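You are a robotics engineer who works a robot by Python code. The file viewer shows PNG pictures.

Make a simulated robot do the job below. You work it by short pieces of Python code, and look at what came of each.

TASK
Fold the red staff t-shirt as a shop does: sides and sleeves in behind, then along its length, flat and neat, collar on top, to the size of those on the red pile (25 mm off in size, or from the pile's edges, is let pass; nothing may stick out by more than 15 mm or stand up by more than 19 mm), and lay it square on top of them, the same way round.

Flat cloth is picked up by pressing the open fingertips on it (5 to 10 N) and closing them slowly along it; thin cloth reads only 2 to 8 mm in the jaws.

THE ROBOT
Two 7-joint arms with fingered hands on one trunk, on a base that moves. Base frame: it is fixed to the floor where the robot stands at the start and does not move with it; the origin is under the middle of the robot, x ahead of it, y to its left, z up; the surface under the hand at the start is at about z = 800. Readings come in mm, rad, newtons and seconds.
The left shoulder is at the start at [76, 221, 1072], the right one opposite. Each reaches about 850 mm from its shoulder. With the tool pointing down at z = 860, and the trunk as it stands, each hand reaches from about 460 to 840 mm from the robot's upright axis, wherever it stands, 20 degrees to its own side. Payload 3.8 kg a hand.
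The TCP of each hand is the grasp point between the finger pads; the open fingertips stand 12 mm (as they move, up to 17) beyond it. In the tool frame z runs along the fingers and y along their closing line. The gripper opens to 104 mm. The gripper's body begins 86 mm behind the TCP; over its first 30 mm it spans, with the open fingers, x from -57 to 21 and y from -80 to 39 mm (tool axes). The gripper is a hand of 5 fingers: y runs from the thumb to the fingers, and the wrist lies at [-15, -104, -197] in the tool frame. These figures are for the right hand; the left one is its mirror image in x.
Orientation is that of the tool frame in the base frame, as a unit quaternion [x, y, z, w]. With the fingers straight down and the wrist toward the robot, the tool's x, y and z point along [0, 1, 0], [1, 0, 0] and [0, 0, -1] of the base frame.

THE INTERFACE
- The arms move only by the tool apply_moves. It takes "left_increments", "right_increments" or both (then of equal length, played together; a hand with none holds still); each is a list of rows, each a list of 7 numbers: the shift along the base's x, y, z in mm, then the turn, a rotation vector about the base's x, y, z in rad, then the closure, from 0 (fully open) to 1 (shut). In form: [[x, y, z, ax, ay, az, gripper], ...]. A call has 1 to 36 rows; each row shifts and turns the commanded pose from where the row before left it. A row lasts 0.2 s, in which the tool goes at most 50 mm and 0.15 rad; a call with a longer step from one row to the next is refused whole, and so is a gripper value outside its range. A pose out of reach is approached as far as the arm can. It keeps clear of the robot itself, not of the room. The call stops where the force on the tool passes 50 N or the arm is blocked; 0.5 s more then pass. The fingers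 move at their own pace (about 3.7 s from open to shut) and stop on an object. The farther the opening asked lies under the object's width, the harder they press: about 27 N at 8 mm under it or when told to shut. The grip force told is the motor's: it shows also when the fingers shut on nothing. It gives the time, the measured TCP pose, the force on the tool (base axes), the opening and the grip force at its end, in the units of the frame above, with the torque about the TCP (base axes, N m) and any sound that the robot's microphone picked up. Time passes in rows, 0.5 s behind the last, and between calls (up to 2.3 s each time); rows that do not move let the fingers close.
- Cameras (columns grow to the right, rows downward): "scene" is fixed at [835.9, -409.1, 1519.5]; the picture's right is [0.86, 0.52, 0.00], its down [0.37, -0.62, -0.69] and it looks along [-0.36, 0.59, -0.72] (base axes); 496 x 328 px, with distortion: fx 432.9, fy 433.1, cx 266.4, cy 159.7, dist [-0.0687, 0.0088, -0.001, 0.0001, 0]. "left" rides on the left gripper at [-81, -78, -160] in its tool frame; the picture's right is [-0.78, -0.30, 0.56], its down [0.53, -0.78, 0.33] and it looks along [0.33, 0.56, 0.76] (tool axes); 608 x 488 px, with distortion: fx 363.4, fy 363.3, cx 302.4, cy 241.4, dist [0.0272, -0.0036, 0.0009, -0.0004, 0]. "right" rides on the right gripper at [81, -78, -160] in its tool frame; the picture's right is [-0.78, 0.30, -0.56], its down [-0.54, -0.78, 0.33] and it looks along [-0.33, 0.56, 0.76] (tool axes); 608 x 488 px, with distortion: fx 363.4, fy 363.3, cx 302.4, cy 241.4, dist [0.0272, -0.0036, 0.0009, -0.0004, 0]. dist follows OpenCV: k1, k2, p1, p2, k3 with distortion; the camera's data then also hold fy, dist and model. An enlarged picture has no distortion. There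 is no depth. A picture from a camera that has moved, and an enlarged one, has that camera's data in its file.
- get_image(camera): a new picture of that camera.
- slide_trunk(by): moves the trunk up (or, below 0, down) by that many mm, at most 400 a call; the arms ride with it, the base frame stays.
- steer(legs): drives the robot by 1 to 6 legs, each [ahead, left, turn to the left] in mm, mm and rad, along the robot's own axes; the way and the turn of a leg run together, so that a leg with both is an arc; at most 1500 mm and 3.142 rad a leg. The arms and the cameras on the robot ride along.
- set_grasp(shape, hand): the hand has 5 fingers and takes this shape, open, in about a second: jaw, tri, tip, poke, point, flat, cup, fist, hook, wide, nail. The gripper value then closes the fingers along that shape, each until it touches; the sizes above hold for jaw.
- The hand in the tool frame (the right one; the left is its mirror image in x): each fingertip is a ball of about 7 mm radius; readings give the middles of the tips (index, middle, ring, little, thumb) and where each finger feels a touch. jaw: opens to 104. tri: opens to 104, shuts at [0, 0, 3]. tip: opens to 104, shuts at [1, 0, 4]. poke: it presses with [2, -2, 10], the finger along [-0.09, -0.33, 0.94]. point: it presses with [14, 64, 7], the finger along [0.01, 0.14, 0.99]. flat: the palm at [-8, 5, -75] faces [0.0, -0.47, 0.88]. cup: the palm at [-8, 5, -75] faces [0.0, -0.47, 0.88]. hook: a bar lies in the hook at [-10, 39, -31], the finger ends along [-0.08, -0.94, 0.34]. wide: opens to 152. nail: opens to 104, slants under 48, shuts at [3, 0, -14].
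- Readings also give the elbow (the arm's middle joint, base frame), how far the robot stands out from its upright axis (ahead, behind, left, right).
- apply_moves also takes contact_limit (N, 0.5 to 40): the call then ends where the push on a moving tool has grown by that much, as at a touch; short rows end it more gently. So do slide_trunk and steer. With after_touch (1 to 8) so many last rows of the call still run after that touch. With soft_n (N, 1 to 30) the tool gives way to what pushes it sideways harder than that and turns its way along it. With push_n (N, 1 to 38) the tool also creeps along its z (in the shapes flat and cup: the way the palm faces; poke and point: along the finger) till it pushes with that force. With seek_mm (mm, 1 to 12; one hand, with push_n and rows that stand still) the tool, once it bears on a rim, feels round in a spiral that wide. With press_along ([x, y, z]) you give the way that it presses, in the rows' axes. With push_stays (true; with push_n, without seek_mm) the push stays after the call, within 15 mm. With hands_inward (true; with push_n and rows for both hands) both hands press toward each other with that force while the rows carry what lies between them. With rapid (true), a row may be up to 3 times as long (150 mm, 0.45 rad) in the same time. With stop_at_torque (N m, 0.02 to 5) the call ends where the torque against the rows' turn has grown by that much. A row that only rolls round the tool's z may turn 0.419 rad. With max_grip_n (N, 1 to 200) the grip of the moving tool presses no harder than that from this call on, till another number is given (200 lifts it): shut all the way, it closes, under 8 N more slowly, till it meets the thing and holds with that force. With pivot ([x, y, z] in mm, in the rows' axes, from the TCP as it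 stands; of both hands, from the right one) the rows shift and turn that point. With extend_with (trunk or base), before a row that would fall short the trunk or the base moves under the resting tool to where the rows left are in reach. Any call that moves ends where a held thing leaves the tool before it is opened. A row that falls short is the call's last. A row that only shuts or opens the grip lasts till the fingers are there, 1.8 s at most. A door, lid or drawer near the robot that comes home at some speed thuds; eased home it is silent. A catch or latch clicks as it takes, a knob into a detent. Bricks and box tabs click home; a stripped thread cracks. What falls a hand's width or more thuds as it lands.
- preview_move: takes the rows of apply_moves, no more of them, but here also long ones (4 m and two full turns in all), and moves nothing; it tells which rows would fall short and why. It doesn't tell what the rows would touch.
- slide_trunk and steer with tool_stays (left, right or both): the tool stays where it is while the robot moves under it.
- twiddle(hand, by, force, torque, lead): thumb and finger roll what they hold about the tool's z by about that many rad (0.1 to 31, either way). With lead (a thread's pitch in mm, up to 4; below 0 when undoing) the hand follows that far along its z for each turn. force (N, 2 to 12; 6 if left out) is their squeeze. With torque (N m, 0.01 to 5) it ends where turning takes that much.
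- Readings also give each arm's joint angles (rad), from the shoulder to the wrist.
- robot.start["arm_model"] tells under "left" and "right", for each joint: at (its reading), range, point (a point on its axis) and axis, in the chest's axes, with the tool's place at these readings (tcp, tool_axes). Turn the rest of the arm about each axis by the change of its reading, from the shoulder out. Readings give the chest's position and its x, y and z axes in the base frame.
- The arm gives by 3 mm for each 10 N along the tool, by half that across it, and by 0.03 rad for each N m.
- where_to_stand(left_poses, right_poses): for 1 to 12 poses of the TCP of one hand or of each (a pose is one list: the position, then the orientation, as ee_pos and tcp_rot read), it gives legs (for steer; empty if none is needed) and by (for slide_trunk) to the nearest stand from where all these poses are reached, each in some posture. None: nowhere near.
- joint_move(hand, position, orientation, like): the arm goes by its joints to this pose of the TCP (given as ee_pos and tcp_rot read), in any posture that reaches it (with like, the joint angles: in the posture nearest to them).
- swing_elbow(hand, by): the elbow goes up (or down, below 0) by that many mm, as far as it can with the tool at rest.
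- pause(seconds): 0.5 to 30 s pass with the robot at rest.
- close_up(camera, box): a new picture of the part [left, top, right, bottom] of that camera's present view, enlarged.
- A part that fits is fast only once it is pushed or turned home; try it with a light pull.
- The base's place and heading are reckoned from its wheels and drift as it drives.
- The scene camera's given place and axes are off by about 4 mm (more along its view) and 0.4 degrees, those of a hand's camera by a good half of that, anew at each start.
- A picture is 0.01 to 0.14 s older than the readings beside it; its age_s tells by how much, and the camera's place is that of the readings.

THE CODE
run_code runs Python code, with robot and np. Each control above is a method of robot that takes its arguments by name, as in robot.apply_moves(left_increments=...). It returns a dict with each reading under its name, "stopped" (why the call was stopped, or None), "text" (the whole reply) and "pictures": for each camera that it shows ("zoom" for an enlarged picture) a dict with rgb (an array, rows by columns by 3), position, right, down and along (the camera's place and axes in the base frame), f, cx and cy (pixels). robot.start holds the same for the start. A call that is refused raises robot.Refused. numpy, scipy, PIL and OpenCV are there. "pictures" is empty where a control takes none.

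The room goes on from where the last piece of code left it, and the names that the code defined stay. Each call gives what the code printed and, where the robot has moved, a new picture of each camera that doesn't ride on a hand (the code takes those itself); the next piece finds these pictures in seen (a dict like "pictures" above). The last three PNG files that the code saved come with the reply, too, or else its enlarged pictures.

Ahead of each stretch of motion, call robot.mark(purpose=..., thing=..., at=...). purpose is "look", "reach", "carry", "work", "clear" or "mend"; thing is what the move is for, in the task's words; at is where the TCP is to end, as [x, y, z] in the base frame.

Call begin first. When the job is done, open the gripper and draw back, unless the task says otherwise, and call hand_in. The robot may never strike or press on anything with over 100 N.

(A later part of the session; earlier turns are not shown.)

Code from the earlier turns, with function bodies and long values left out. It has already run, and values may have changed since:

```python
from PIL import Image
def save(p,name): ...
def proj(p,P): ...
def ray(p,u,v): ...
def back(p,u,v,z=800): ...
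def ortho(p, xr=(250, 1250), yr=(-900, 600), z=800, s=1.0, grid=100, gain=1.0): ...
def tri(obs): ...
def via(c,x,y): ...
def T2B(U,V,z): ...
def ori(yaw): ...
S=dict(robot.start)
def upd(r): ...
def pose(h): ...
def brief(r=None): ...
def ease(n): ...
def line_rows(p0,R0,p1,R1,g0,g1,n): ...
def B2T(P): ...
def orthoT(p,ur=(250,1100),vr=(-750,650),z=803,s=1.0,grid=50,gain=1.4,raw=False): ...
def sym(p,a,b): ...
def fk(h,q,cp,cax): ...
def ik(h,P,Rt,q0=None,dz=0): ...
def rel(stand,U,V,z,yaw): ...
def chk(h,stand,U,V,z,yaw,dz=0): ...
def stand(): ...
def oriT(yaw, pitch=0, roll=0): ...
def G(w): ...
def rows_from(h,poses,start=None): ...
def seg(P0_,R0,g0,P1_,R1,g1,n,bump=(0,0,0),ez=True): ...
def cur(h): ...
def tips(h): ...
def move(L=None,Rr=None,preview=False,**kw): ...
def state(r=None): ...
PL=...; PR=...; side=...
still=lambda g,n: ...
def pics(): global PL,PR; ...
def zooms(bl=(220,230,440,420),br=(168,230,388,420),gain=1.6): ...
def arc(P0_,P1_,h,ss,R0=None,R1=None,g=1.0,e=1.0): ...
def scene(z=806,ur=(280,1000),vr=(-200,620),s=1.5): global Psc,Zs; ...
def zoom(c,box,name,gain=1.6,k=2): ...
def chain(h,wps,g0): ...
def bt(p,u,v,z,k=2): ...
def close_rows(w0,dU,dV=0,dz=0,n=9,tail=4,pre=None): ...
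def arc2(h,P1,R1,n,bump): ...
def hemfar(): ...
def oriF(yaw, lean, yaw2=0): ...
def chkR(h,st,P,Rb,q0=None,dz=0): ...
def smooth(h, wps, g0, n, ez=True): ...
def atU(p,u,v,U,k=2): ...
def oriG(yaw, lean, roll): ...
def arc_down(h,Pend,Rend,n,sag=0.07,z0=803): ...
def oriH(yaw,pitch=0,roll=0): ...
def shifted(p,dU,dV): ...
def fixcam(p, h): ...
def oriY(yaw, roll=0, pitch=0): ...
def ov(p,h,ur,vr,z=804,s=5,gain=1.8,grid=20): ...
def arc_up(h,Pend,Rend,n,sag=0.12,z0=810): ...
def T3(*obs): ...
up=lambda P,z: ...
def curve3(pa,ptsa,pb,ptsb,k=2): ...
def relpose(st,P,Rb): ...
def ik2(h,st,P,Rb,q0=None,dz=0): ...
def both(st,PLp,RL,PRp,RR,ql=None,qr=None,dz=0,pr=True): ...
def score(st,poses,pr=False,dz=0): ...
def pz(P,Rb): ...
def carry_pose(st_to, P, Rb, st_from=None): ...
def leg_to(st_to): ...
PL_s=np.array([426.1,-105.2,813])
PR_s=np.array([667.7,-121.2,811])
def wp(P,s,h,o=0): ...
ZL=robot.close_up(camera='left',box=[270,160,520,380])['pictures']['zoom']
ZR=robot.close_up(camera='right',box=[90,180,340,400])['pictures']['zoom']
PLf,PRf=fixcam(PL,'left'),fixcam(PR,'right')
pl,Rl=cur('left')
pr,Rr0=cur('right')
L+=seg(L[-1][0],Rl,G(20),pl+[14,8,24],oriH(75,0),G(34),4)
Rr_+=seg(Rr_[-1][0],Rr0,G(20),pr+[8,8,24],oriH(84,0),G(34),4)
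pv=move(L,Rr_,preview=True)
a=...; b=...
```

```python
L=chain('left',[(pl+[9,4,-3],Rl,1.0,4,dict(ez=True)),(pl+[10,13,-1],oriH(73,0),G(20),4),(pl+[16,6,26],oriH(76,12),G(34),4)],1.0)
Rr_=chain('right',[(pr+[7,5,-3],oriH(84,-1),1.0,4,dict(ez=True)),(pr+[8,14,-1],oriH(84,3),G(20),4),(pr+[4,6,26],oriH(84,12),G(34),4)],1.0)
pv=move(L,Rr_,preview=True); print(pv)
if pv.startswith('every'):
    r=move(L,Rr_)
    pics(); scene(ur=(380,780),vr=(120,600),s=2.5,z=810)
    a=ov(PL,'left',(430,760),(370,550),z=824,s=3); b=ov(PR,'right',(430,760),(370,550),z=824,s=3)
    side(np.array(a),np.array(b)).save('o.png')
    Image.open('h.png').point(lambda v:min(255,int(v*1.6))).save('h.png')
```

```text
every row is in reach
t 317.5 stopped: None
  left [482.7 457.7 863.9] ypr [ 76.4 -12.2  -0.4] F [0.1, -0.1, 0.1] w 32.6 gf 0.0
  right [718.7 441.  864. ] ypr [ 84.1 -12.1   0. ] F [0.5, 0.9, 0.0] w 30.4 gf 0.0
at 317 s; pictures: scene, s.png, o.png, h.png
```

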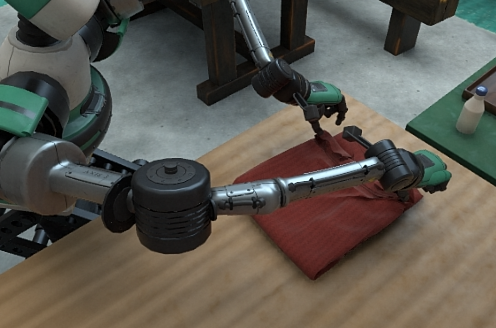

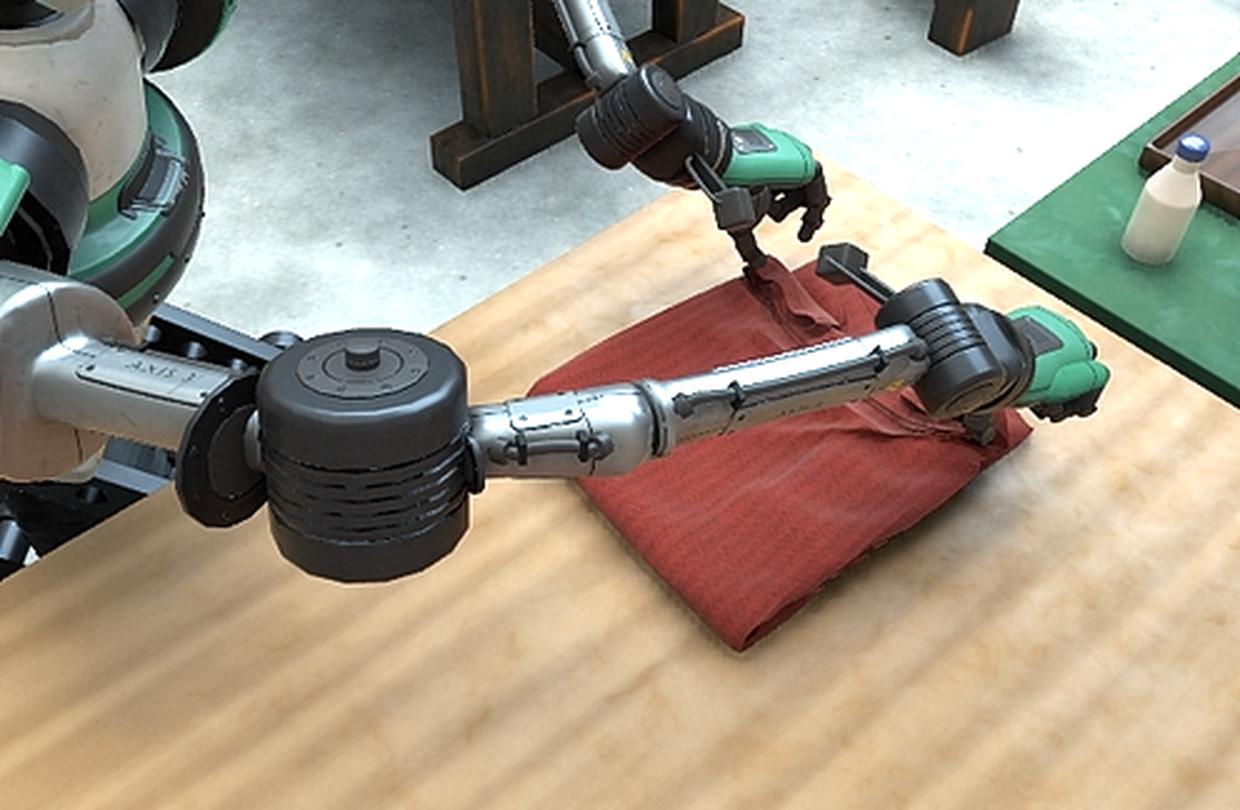

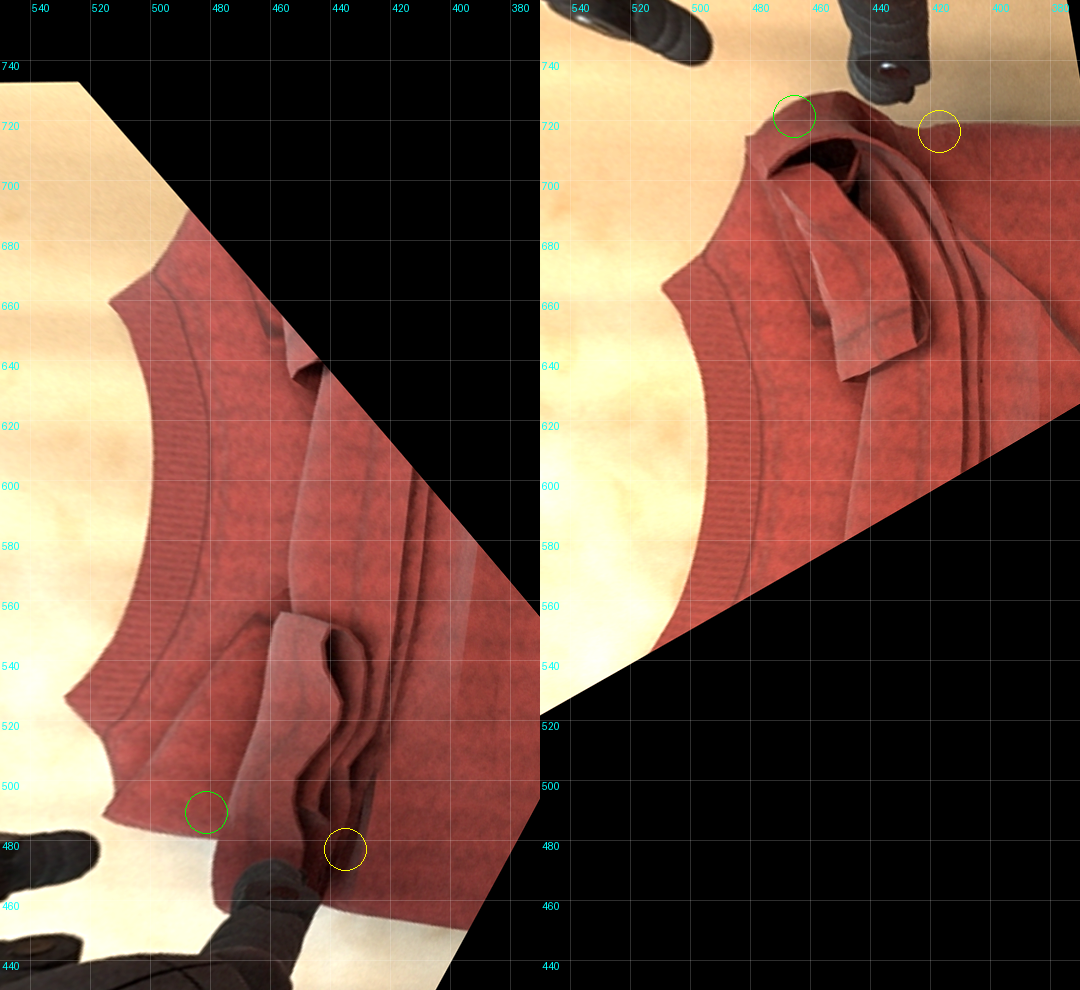

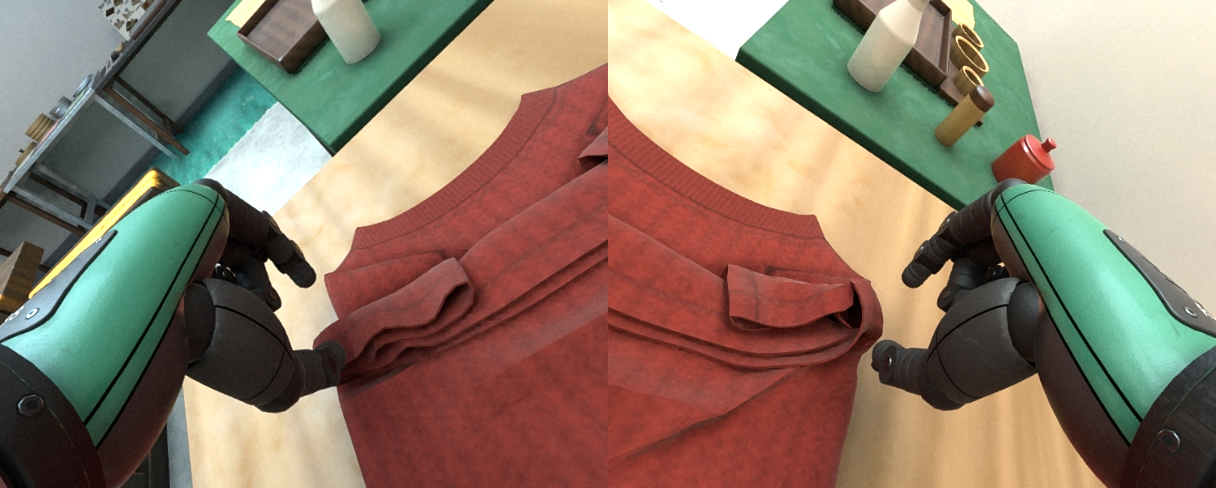

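```python
ZL=robot.close_up(camera='left',box=[290,110,608,410])['pictures']['zoom']; ZR=robot.close_up(camera='right',box=[0,190,310,430])['pictures']['zoom']
Image.fromarray(np.clip(ZL['rgb']*1.5,0,255).astype(np.uint8)).resize((1216,972),Image.LANCZOS).save('z.png')
Image.fromarray(np.clip(ZR['rgb']*1.5,0,255).astype(np.uint8)).resize((1216,972),Image.LANCZOS).save('h.png')
ZS=robot.close_up(camera='scene',box=[300,125,430,225])['pictures']['zoom']
Image.fromarray(np.clip(ZS['rgb']*1.4,0,255).astype(np.uint8)).resize((ZS['rgb'].shape[1]*2,ZS['rgb'].shape[0]*2),Image.LANCZOS).save('s.png')
print(tips('left')[[0,4]],tips('right')[[0,4]])
```

```text
[[489.05965186 481.24606843 865.1674347 ]
 [476.89673484 434.77696299 855.42804615]] [[721.10449094 465.07232153 865.18274969]
 [716.00696423 416.90736433 855.44200437]]
at 317 s; pictures: z.png, h.png, s.png
```

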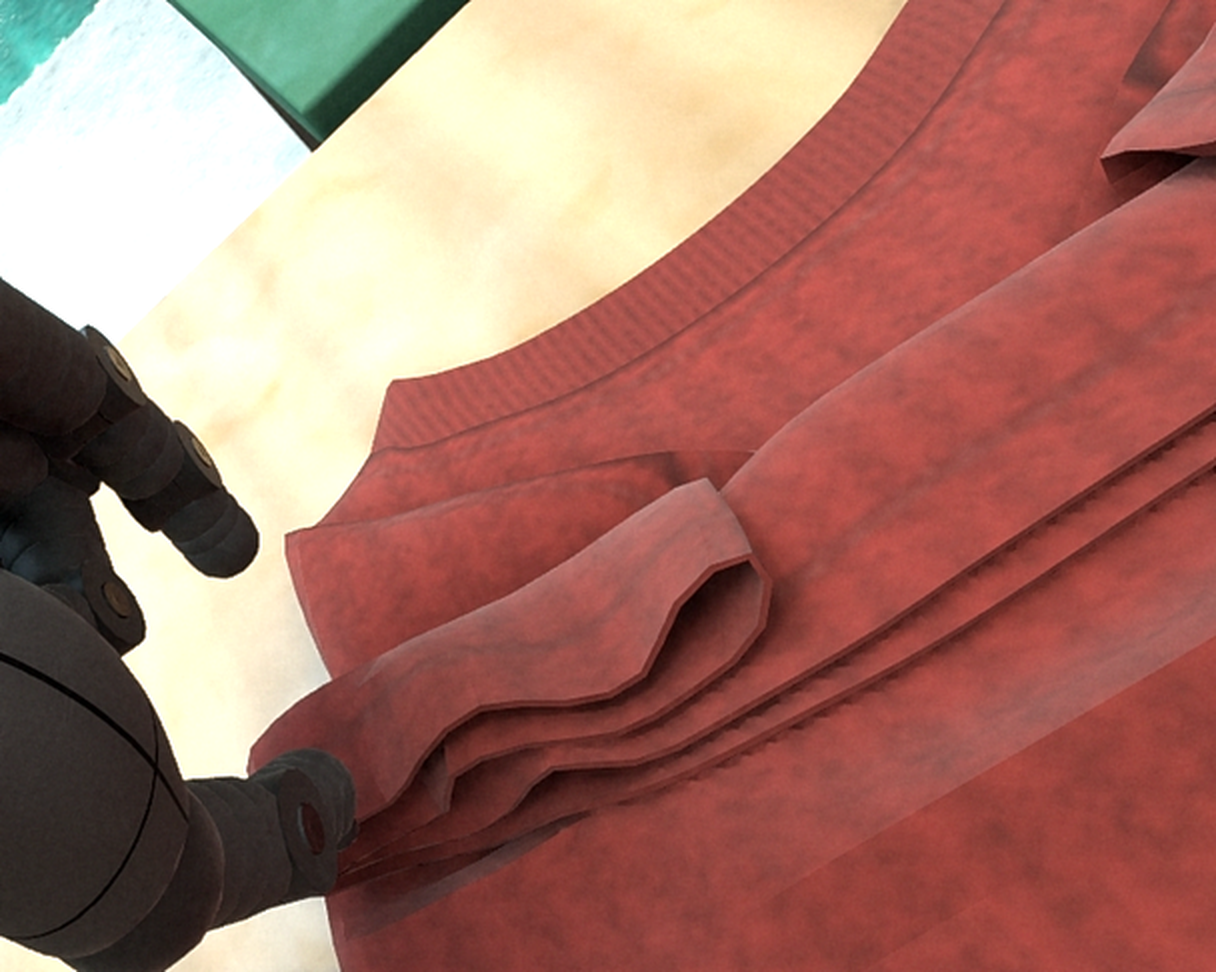

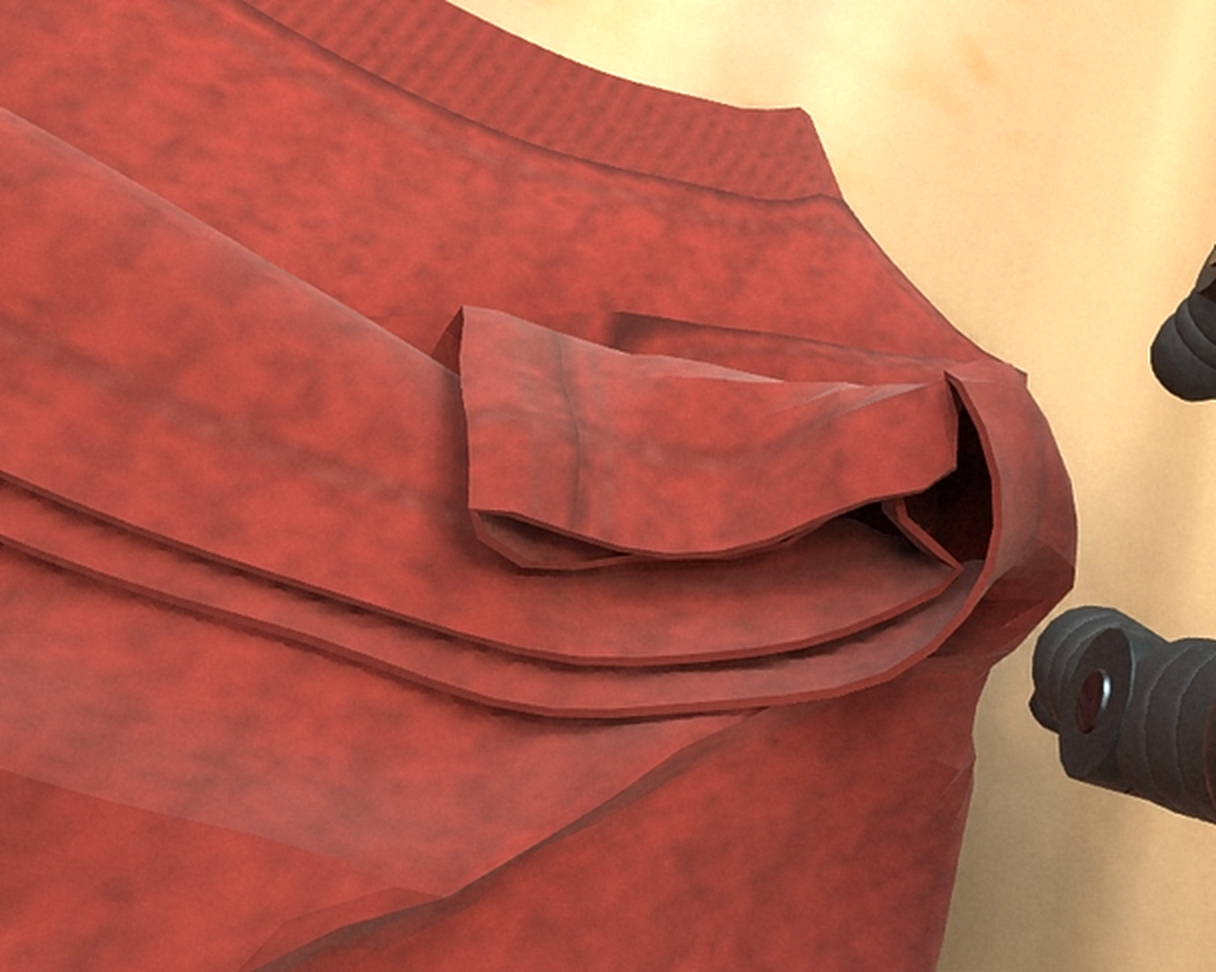

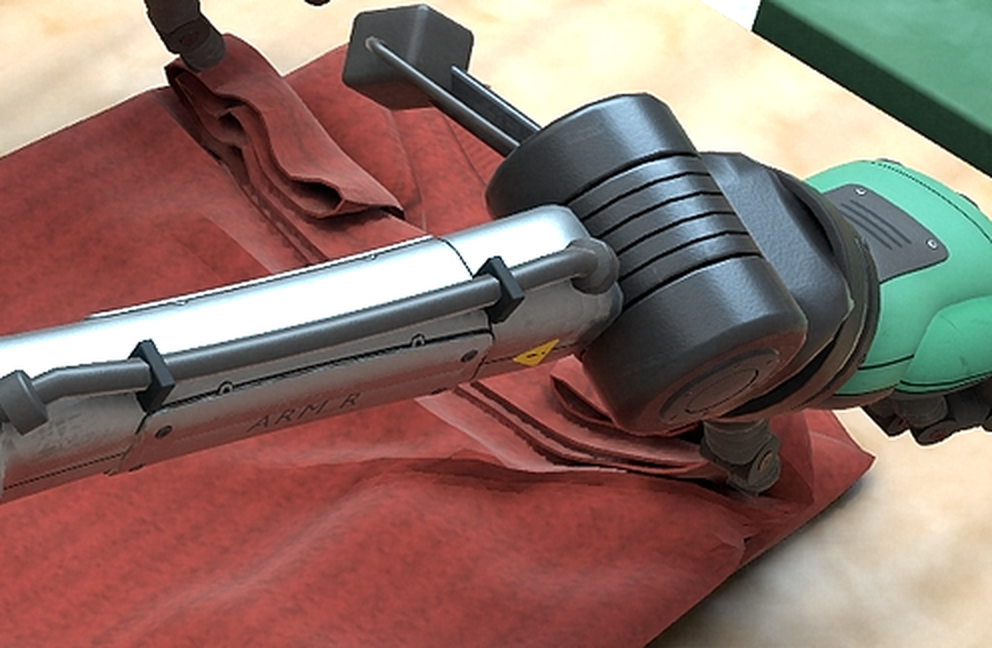

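```python
print('L thumb',bt(ZS,205,50,855.4),'R thumb',bt(ZS,750,478,855.4))
off=np.r_[tips('left')[4][:2]-bt(ZS,205,50,855.4)[:2]]; print(off, tips('right')[4][:2]-bt(ZS,750,478,855.4)[:2])
ZSs=shifted(ZS,*off); ZLf=fixcam(ZL,'left'); ZRf=fixcam(ZR,'right')
print('far flap fold corner',T3((ZLf,1101/2,158/2),(ZRf,464/2,307/2)))
print('near flap seam corner',T3((ZLf,752/2,556/2),(ZSs,340/2,200/2)))
print('near flap bend',T3((ZLf,706/2,478/2),(ZSs,398/2,207/2)))
print('near top layer kink',T3((ZLf,482/2,705/2),(ZSs,238/2,100/2)))
print('far shoulder',T3((ZRf,1026/2,374/2),(ZSs,874/2,457/2)))
print('far lowest edge'); curve3(ZRf,[(100,575),(330,645),(550,712),(800,700),(920,660)],ZSs,[(445,385),(500,425),(560,458),(620,472),(690,476),(715,468)])
print('far ridge'); curve3(ZRf,[(300,935),(450,897),(600,805),(760,710)],ZSs,[(380,470),(450,457),(530,470),(620,472),(690,480),(740,500)])
print('near lowest edge'); curve3(ZLf,[(400,865),(580,815),(750,745),(900,665)],ZSs,[(166,72),(175,110),(210,160),(250,210),(290,262)])
print('side kink far',T3((ZRf,972/2,765/2),(ZSs,745/2,540/2)))
```

```text
L thumb [460.5 431.1 855.4] R thumb [703.5 415.2 855.4]
[16.39673484  3.67696299] [12.50696423  1.70736433]
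far flap fold corner (array([633.4, 450.5, 824.7]), array([1.3, 1.3]))
near flap seam corner (array([549.6, 428.2, 840.8]), array([1.1, 1.1]))
near flap bend (array([555.9, 454.3, 824.5]), array([1.1, 1.1]))
near top layer kink (array([508.2, 420.7, 864.7]), array([3.2, 3.2]))
far shoulder (array([725.1, 498.7, 803.8]), array([1.1, 1.1]))
far lowest edge
   (100, 575) [615.8 406.7 817.2] 1.3
   (330, 645) [638.4 405.4 820.5] 0.0
   (550, 712) [662.6 404.2 826. ] 0.1
   (800, 700) [688.5 412.2 834. ] 0.0
   (920, 660) [701.4 421.  837.6] 0.0
far ridge
   (300, 935) [647.3 374.8 833.7] 0.1
   (450, 897) [658.3 380.7 835.8] 0.1
   (600, 805) [670.1 394.1 832.9] 0.2
   (760, 710) [684.5 410.  832.5] 0.1
near lowest edge
   (400, 865) [445.8 487.5 740.3] 0.0
   (580, 815) [497.6 444.2 786.2] 0.0
   (750, 745) [530.1 431.6 790.9] 0.2
   (900, 665) [551.8 406.  828.7] 3.6
side kink far (array([722.1, 421. , 821.7]), array([3.6, 3.6]))
at 317 s; pictures: none, as the robot has not moved
```

```python
print('near corner',T3((ZLf,338/2,888/2),(ZSs,166/2,72/2)))
print('near side edge'); curve3(ZLf,[(328,900),(334,940),(340,970)],ZSs,[(175,92),(150,88),(100,110),(50,135),(0,160)])
print('near shoulder',T3((ZLf,286/2,535/2),(ZSs,346/2,45/2)))
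print('near bend at side',T3((ZLf,250/2,752/2),(ZSs,232/2,35/2)))
for (u,v) in [(338,888),(580,815),(750,745),(900,665),(1210,470)]: print((u,v),[bt(ZLf,u,v,z)[:2] for z in(815,825,835)])
```

```text
near corner (array([468.7, 428.1, 843.9]), array([2.3, 2.3]))
near side edge
   (328, 900) [451.2 452.7 805.7] 0.4
   (334, 940) [453.9 439.5 817. ] 0.0
   (340, 970) [455.1 431.2 823.1] 0.0
near shoulder (array([492.8, 497.6, 835.8]), array([4.2, 4.2]))
near bend at side (array([461.7, 469.5, 832.3]), array([1.1, 1.1]))
(338, 888) [array([458.2, 448. ]), array([462.2, 441.9]), array([466.2, 435.7])]
(580, 815) [array([502.5, 429.4]), array([504.1, 424.2]), array([505.8, 419.1])]
(750, 745) [array([530.6, 420.6]), array([530.8, 415.9]), array([531. , 411.2])]
(900, 665) [array([554.9, 415.6]), array([553.8, 411.2]), array([552.7, 406.8])]
(1210, 470) [array([602.8, 409.6]), array([599.2, 405.5]), array([595.6, 401.4])]
at 317 s; pictures: none, as the robot has not moved
```

```python
def byth(P,Rb,w):  # TCP pose that puts the thumb tip's middle at P
    return (np.array(P,float)-B2T(Rb.apply([0,-(w/2+7.5),2.5])),Rb,G(w))
RL3=oriH(74,22); RR3=oriH(76,22)
robot.mark(purpose='work',thing='red staff t-shirt, push the turned-back hem out flat',at=[float(x) for x in T2B(*byth((706,474,826),RR3,66)[0])])
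L=smooth('left',[byth((472,408,850),oriH(75,18),50),byth((470,402,830),RL3,66)],G(34),8)
Rr_=smooth('right',[byth((712,402,850),oriH(80,18),50),byth((710,398,833),RR3,66)],G(34),8)
L+=smooth((L[-1][0],RL3),[byth((473,440,829),RL3,66),byth((481,484,826),RL3,66)],G(66),9)
Rr_+=smooth((Rr_[-1][0],RR3),[byth((711,435,831),RR3,66),byth((708,474,827),RR3,66)],G(66),9)
pv=move(L,Rr_,preview=True); print(pv)
def look():
    pics(); scene(ur=(380,780),vr=(120,600),s=2.5,z=815)
    Image.open('h.png').point(lambda v:min(255,int(v*1.6))).save('h.png')
if pv.startswith('every'):
    r=move(L,Rr_); print(tips('left')[[0,4]],tips('right')[[0,4]]); look()
```

```text
every row is in reach
t 321.4 stopped: None
  left [490.9 519.4 843. ] ypr [ 73.7 -21.8   0.6] F [0.0, -0.8, 0.4] w 67.0 gf 0.0
  right [716.1 509.9 843.4] ypr [ 76.  -21.7  -0. ] F [-0.4, 0.8, -0.3] w 68.2 gf 0.1
[[501.86830717 556.0538157  854.49758051]
 [480.58211495 484.49441492 824.38811057]] [[725.38996506 547.86149443 853.03388994]
 [706.77219009 473.82843296 825.79597035]]
at 322 s; pictures: scene, s.png, o.png, h.png
```

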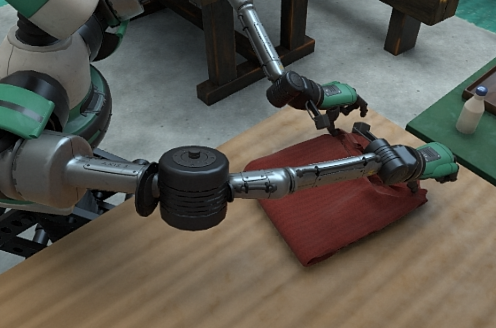

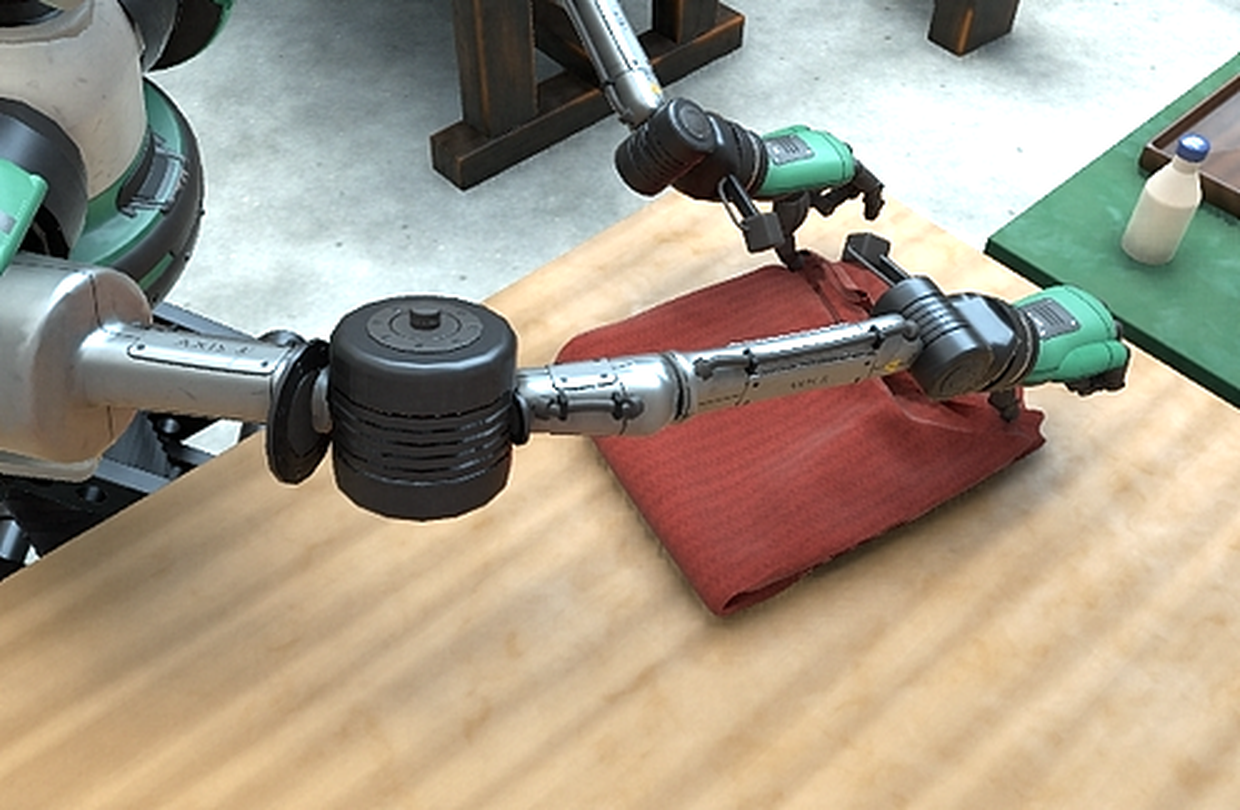

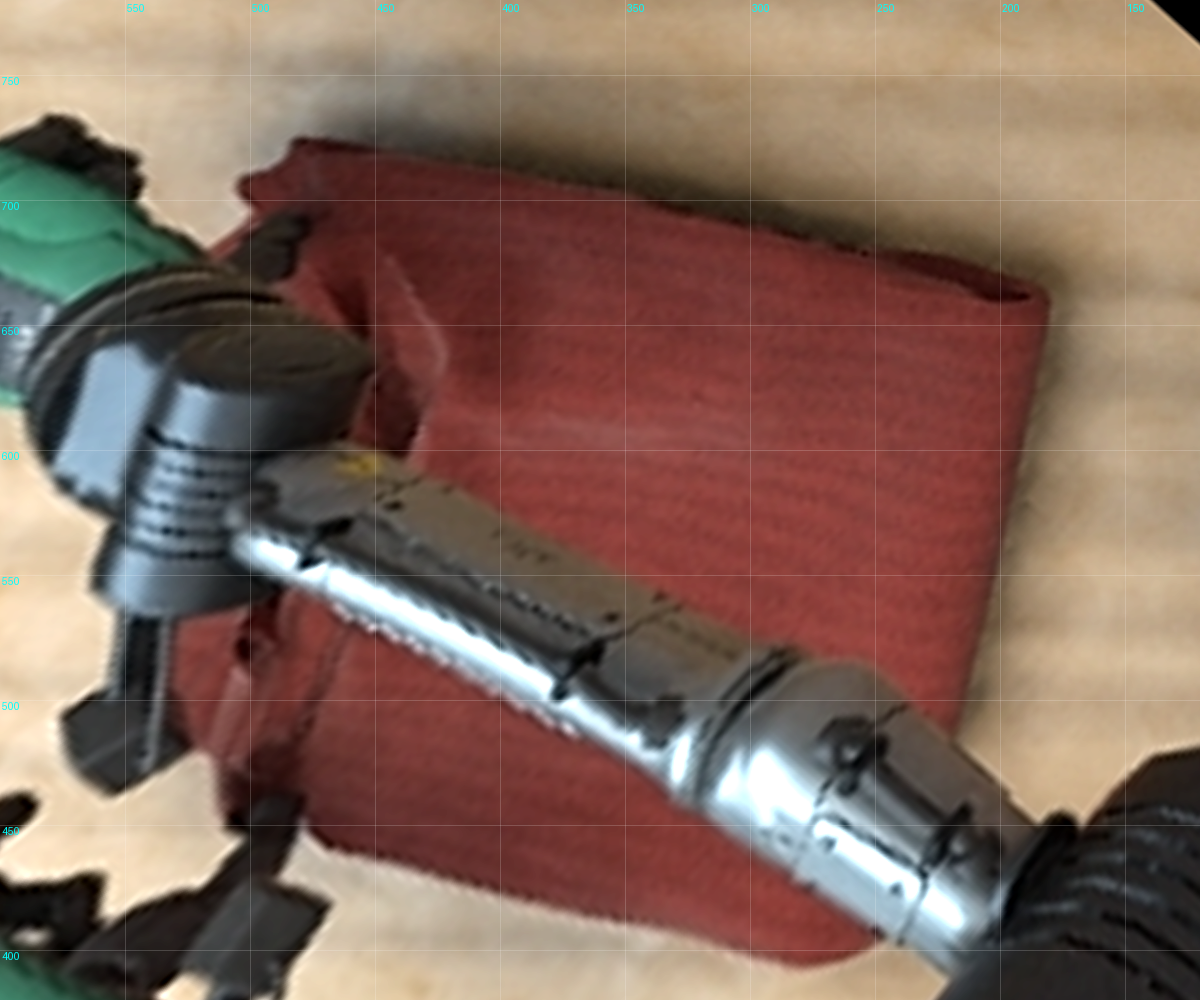

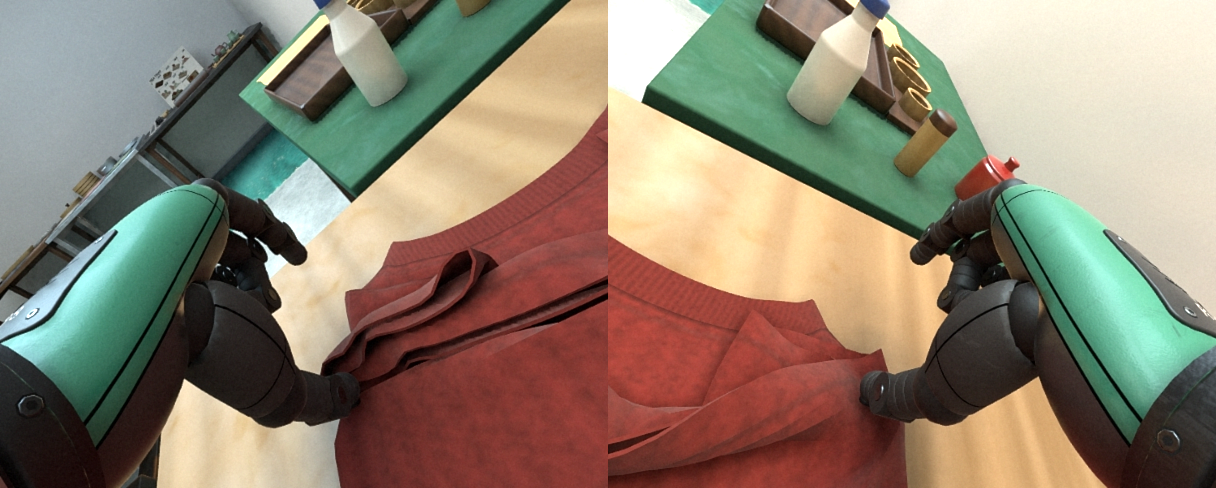

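```python
a=ov(PL,'left',(400,780),(400,600),z=812,s=3); b=ov(PR,'right',(400,780),(400,600),z=812,s=3)
side(np.array(a),np.array(b)).save('o.png')
ZL=robot.close_up(camera='left',box=[290,200,608,480])['pictures']['zoom']
Image.fromarray(np.clip(ZL['rgb']*1.5,0,255).astype(np.uint8)).resize((1216,972),Image.LANCZOS).save('z.png')
ZS=robot.close_up(camera='scene',box=[230,110,440,280])['pictures']['zoom']
Image.fromarray(np.clip(ZS['rgb']*1.4,0,255).astype(np.uint8)).resize((1240,int(1240*ZS['rgb'].shape[0]/ZS['rgb'].shape[1])),Image.LANCZOS).save('s.png')
PLf,PRf=fixcam(PL,'left'),fixcam(PR,'right')
print('near sh corner',bt(PLf,346,292,806,1),'near tip',bt(PLf,393,241,802,1),'far tip',bt(PRf,813-608,300,802,1))
```

```text
near sh corner [504.5 561.6 806. ] near tip [551.2 572.6 802. ] far tip [684.4 533.6 802. ]
at 322 s; pictures: o.png, z.png, s.png
```

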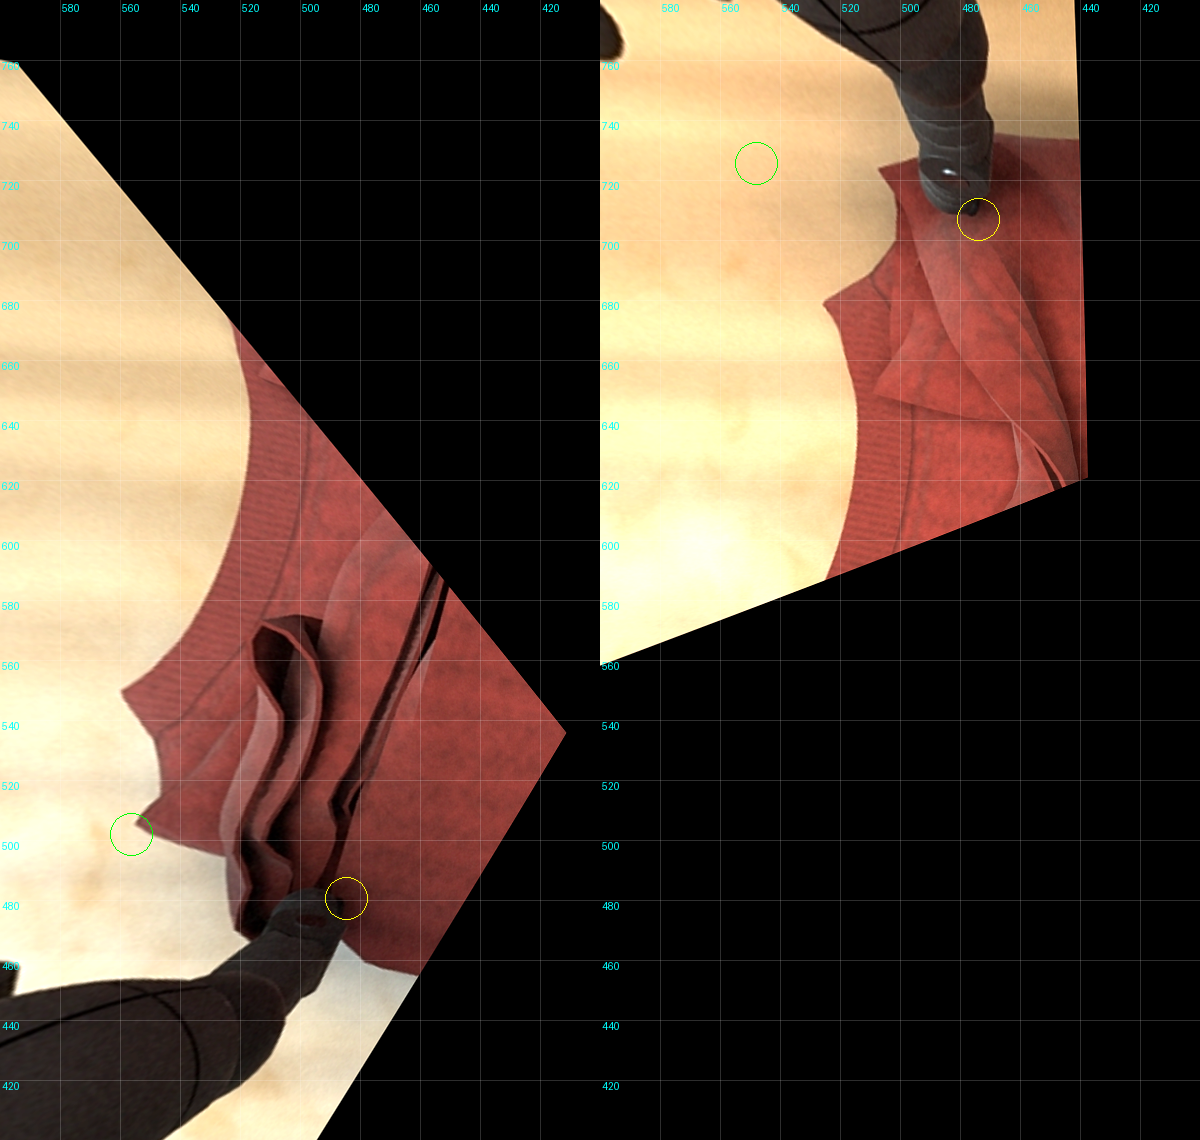

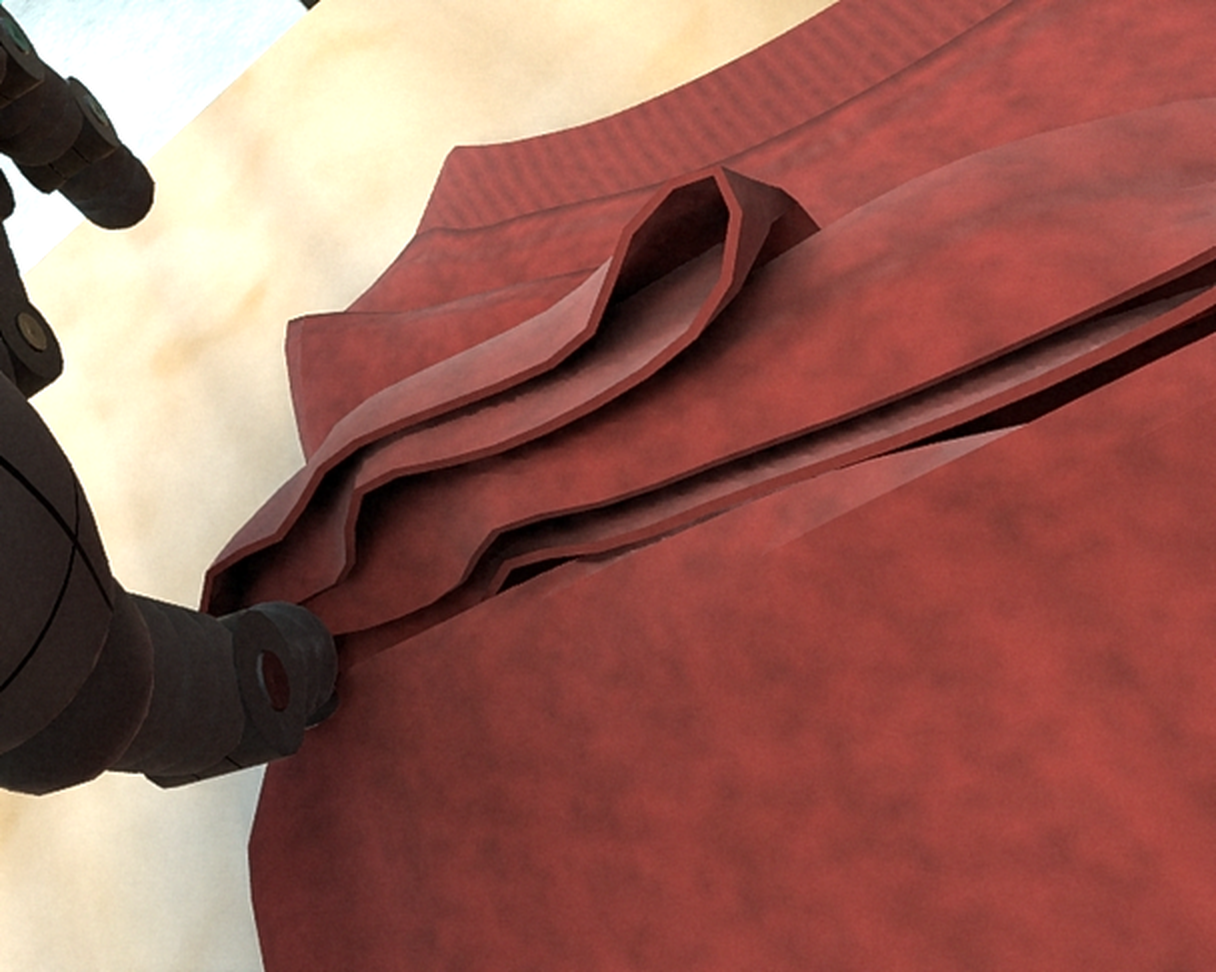

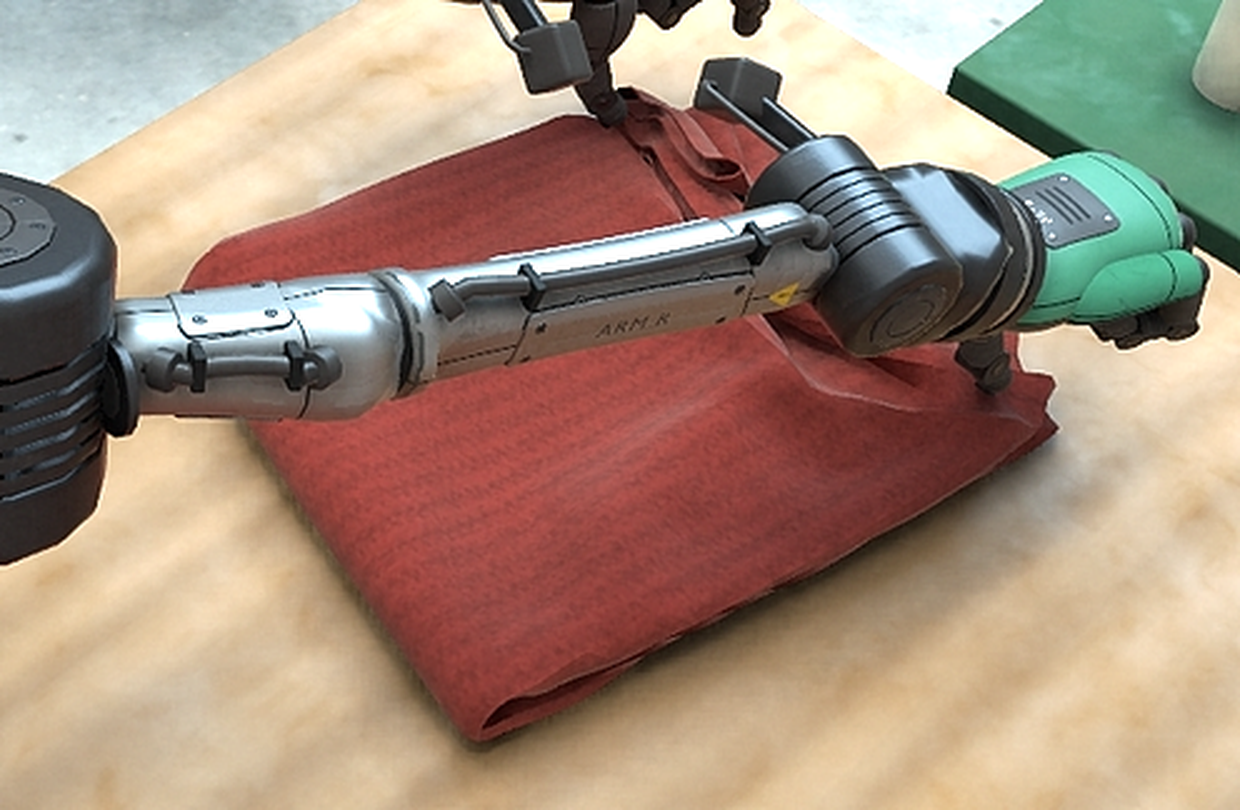

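```python
ZL=robot.close_up(camera='left',box=[290,270,420,440])['pictures']['zoom']; ZR=robot.close_up(camera='right',box=[130,280,320,450])['pictures']['zoom']
side(*[np.clip(x['rgb']*1.5,0,255).astype(np.uint8) for x in(ZL,ZR)]).save('z.png')
ZS1=robot.close_up(camera='scene',box=[300,115,380,168])['pictures']['zoom']; ZS2=robot.close_up(camera='scene',box=[360,160,440,213])['pictures']['zoom']
I=Image.fromarray(np.vstack([np.clip(x['rgb']*1.4,0,255).astype(np.uint8) for x in(ZS1,ZS2)])); I.resize((I.width*2,I.height*2),Image.LANCZOS).save('s.png'); print(ZS1['rgb'].shape)
```

```text
(324, 496, 3)
at 322 s; pictures: z.png, s.png
```

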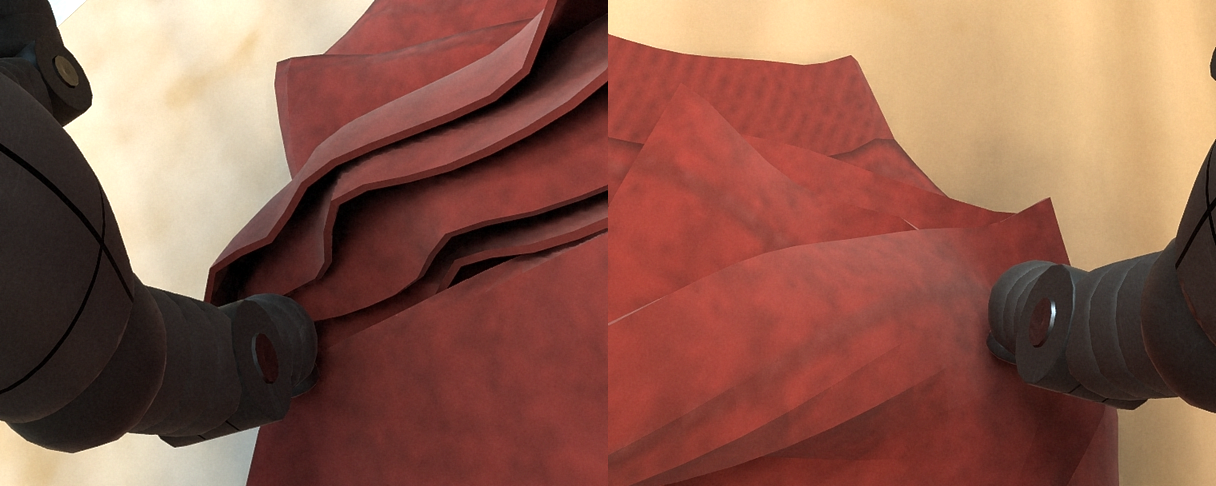

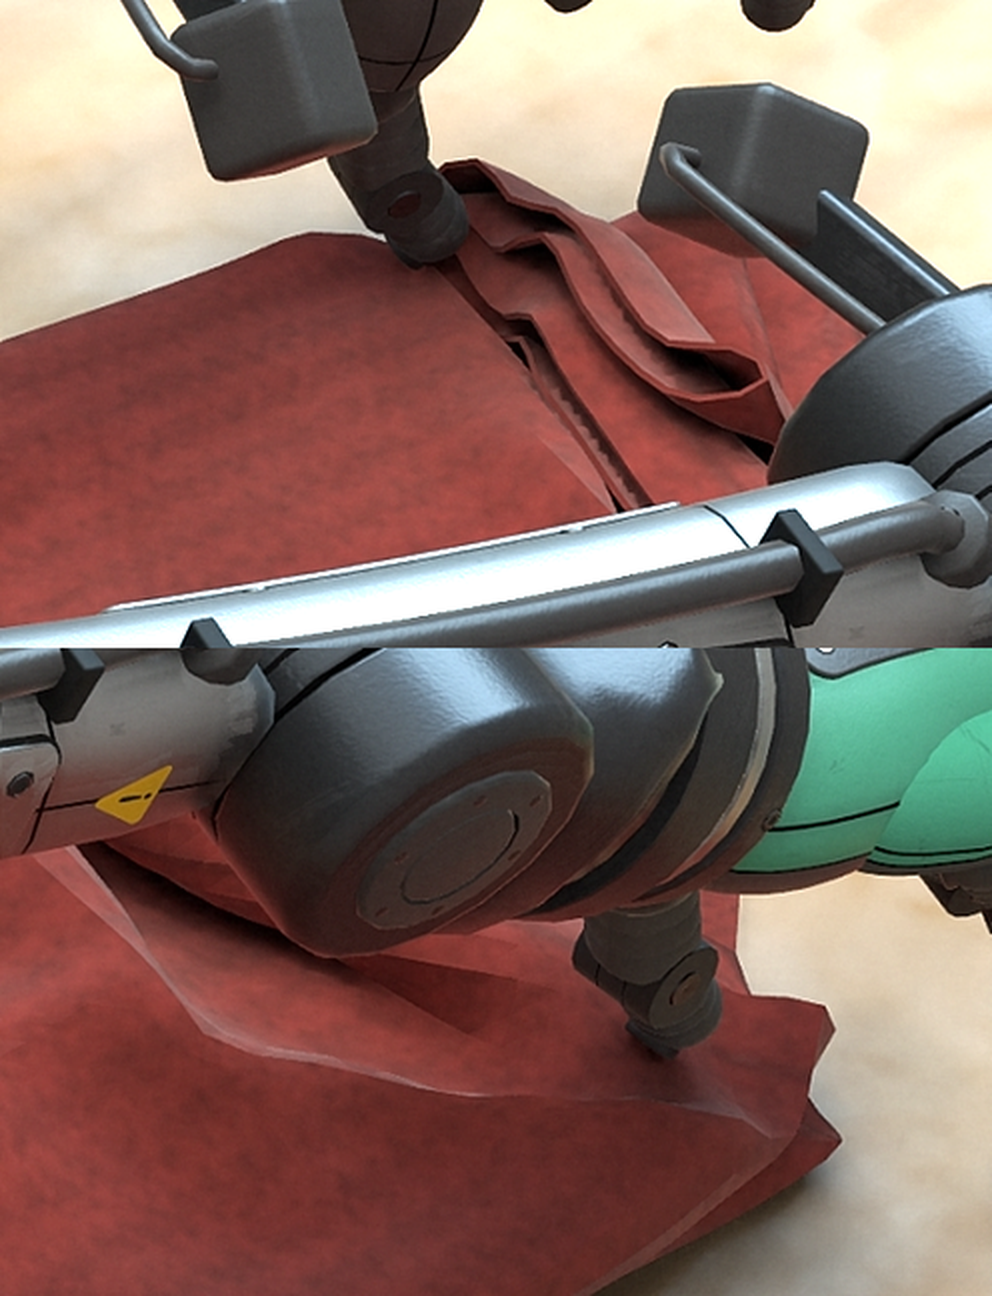

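```python
tl,tr=tips('left'),tips('right')
oL=tl[4][:2]-bt(ZS1,436,232,tl[4][2])[:2]; oR=tr[4][:2]-bt(ZS2,688,1022-648,tr[4][2])[:2]; print(oL,oR)
A1=shifted(ZS1,*oL); A2=shifted(ZS2,*oR); ZLf=fixcam(ZL,'left'); ZRf=fixcam(ZR,'right')
def proj_t(p,P): u,v=proj(p,np.array(T2B(*P))[None]); return np.round([u[0],v[0]])
print('thumb in hand zooms',proj_t(ZLf,tl[4]),proj_t(ZRf,tr[4])+[608,0])
print('near corner top',T3((ZLf,211,268),(A1,443/2,166/2)))
print('near corner top2',T3((ZLf,268,240),(A1,478/2,160/2)))
print('near outer kink',T3((ZLf,298,186),(A1,500/2,192/2)))
print('near 2nd kink',T3((ZLf,332,201),(A1,545/2,233/2)))
print('near 3rd kink',T3((ZLf,446,236),(A1,530/2,316/2)))
print('near 4th kink',T3((ZLf,456,261),(A1,520/2,340/2)))
print('far corner',T3((ZRf,1050-608,198),(A2,832/2,(1025-648)/2)), T3((ZRf,1050-608,198),(A2,825/2,(1007-648)/2)))
print('far shoulder',[bt(A2,840,1142-648,z) for z in(802,806)])
print('near hem-half edge',[bt(A1,312,232,z) for z in(815,822,830)],[bt(ZLf,247,484,z,1) for z in(815,822,830)])
print('near shoulder',[bt(ZLf,276,62,z,1) for z in(802,806,810)])
```

```text
[15.18211495  4.19441492] [10.07219009 -2.17156704]
thumb in hand zooms [278. 354.] [1026.  321.]
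near corner top (array([493.2, 466.9, 863.1]), array([2., 2.]))
near corner top2 (array([501.9, 463.9, 867.9]), array([1.5, 1.5]))
near outer kink (array([509.9, 462.3, 869.4]), array([1., 1.]))
near 2nd kink (array([506. , 483.9, 842.3]), array([0.2, 0.2]))
near 3rd kink (array([515.9, 469.7, 836.9]), array([0.4, 0.4]))
near 4th kink (array([513.6, 471.7, 828.2]), array([0.9, 0.9]))
far corner (array([720.5, 503. , 815.6]), array([1.5, 1.5])) (array([718.3, 501.6, 819. ]), array([0.7, 0.7]))
far shoulder [array([732.6, 491.9, 802. ]), array([733.7, 488.4, 806. ])]
near hem-half edge [array([458.3, 474.7, 815. ]), array([463. , 468.6, 822. ]), array([468.4, 461.7, 830. ])] [array([462.4, 477.2, 815. ]), array([465.7, 472.1, 822. ]), array([469.6, 466.2, 830. ])]
near shoulder [array([503.6, 567.4, 802. ]), array([504.3, 562.5, 806. ]), array([505.1, 557.5, 810. ])]
at 322 s; pictures: none, as the robot has not moved
```

```python
ZLa=ZLf; PLa=fixcam(PL,'left')
RL4=oriH(76,0)
robot.mark(purpose='mend',thing='red staff t-shirt, standing near hem corner',at=[float(x) for x in T2B(482,497,862)])
L=smooth('left',[byth((478,476,838),oriH(75,16),58),((482,496,868),RL4,G(40))],G(66),8)
pv=move(L,preview=True); print(pv)
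if pv.startswith('every'):
    r=move(L); print(tips('left')[[0,4]]); pics()
    ZL=robot.close_up(camera='left',box=[270,210,520,420])['pictures']['zoom']
    Image.fromarray(np.clip(ZL['rgb']*1.5,0,255).astype(np.uint8)).resize((1216,972),Image.LANCZOS).save('z.png')
    ZS1=robot.close_up(camera='scene',box=[300,115,380,168])['pictures']['zoom']
    Image.fromarray(np.clip(ZS1['rgb']*1.4,0,255).astype(np.uint8)).resize((992,648),Image.LANCZOS).save('s.png')
```

```text
every row is in reach
t 323.6 stopped: None
  left [481.8 496.5 868.6] ypr [76.  -0.3 -0.2] F [0.1, -0.6, 0.1] w 39.4 gf 0.1
  right [716.3 509.7 843.6] ypr [ 76.  -21.7  -0.1] F [0.1, 1.3, 0.1] w 68.2 gf 0.1
[[488.04904046 522.77468517 864.23240529]
 [474.43912962 469.16829031 865.45909046]]
at 324 s; pictures: scene, h.png, z.png, s.png
```

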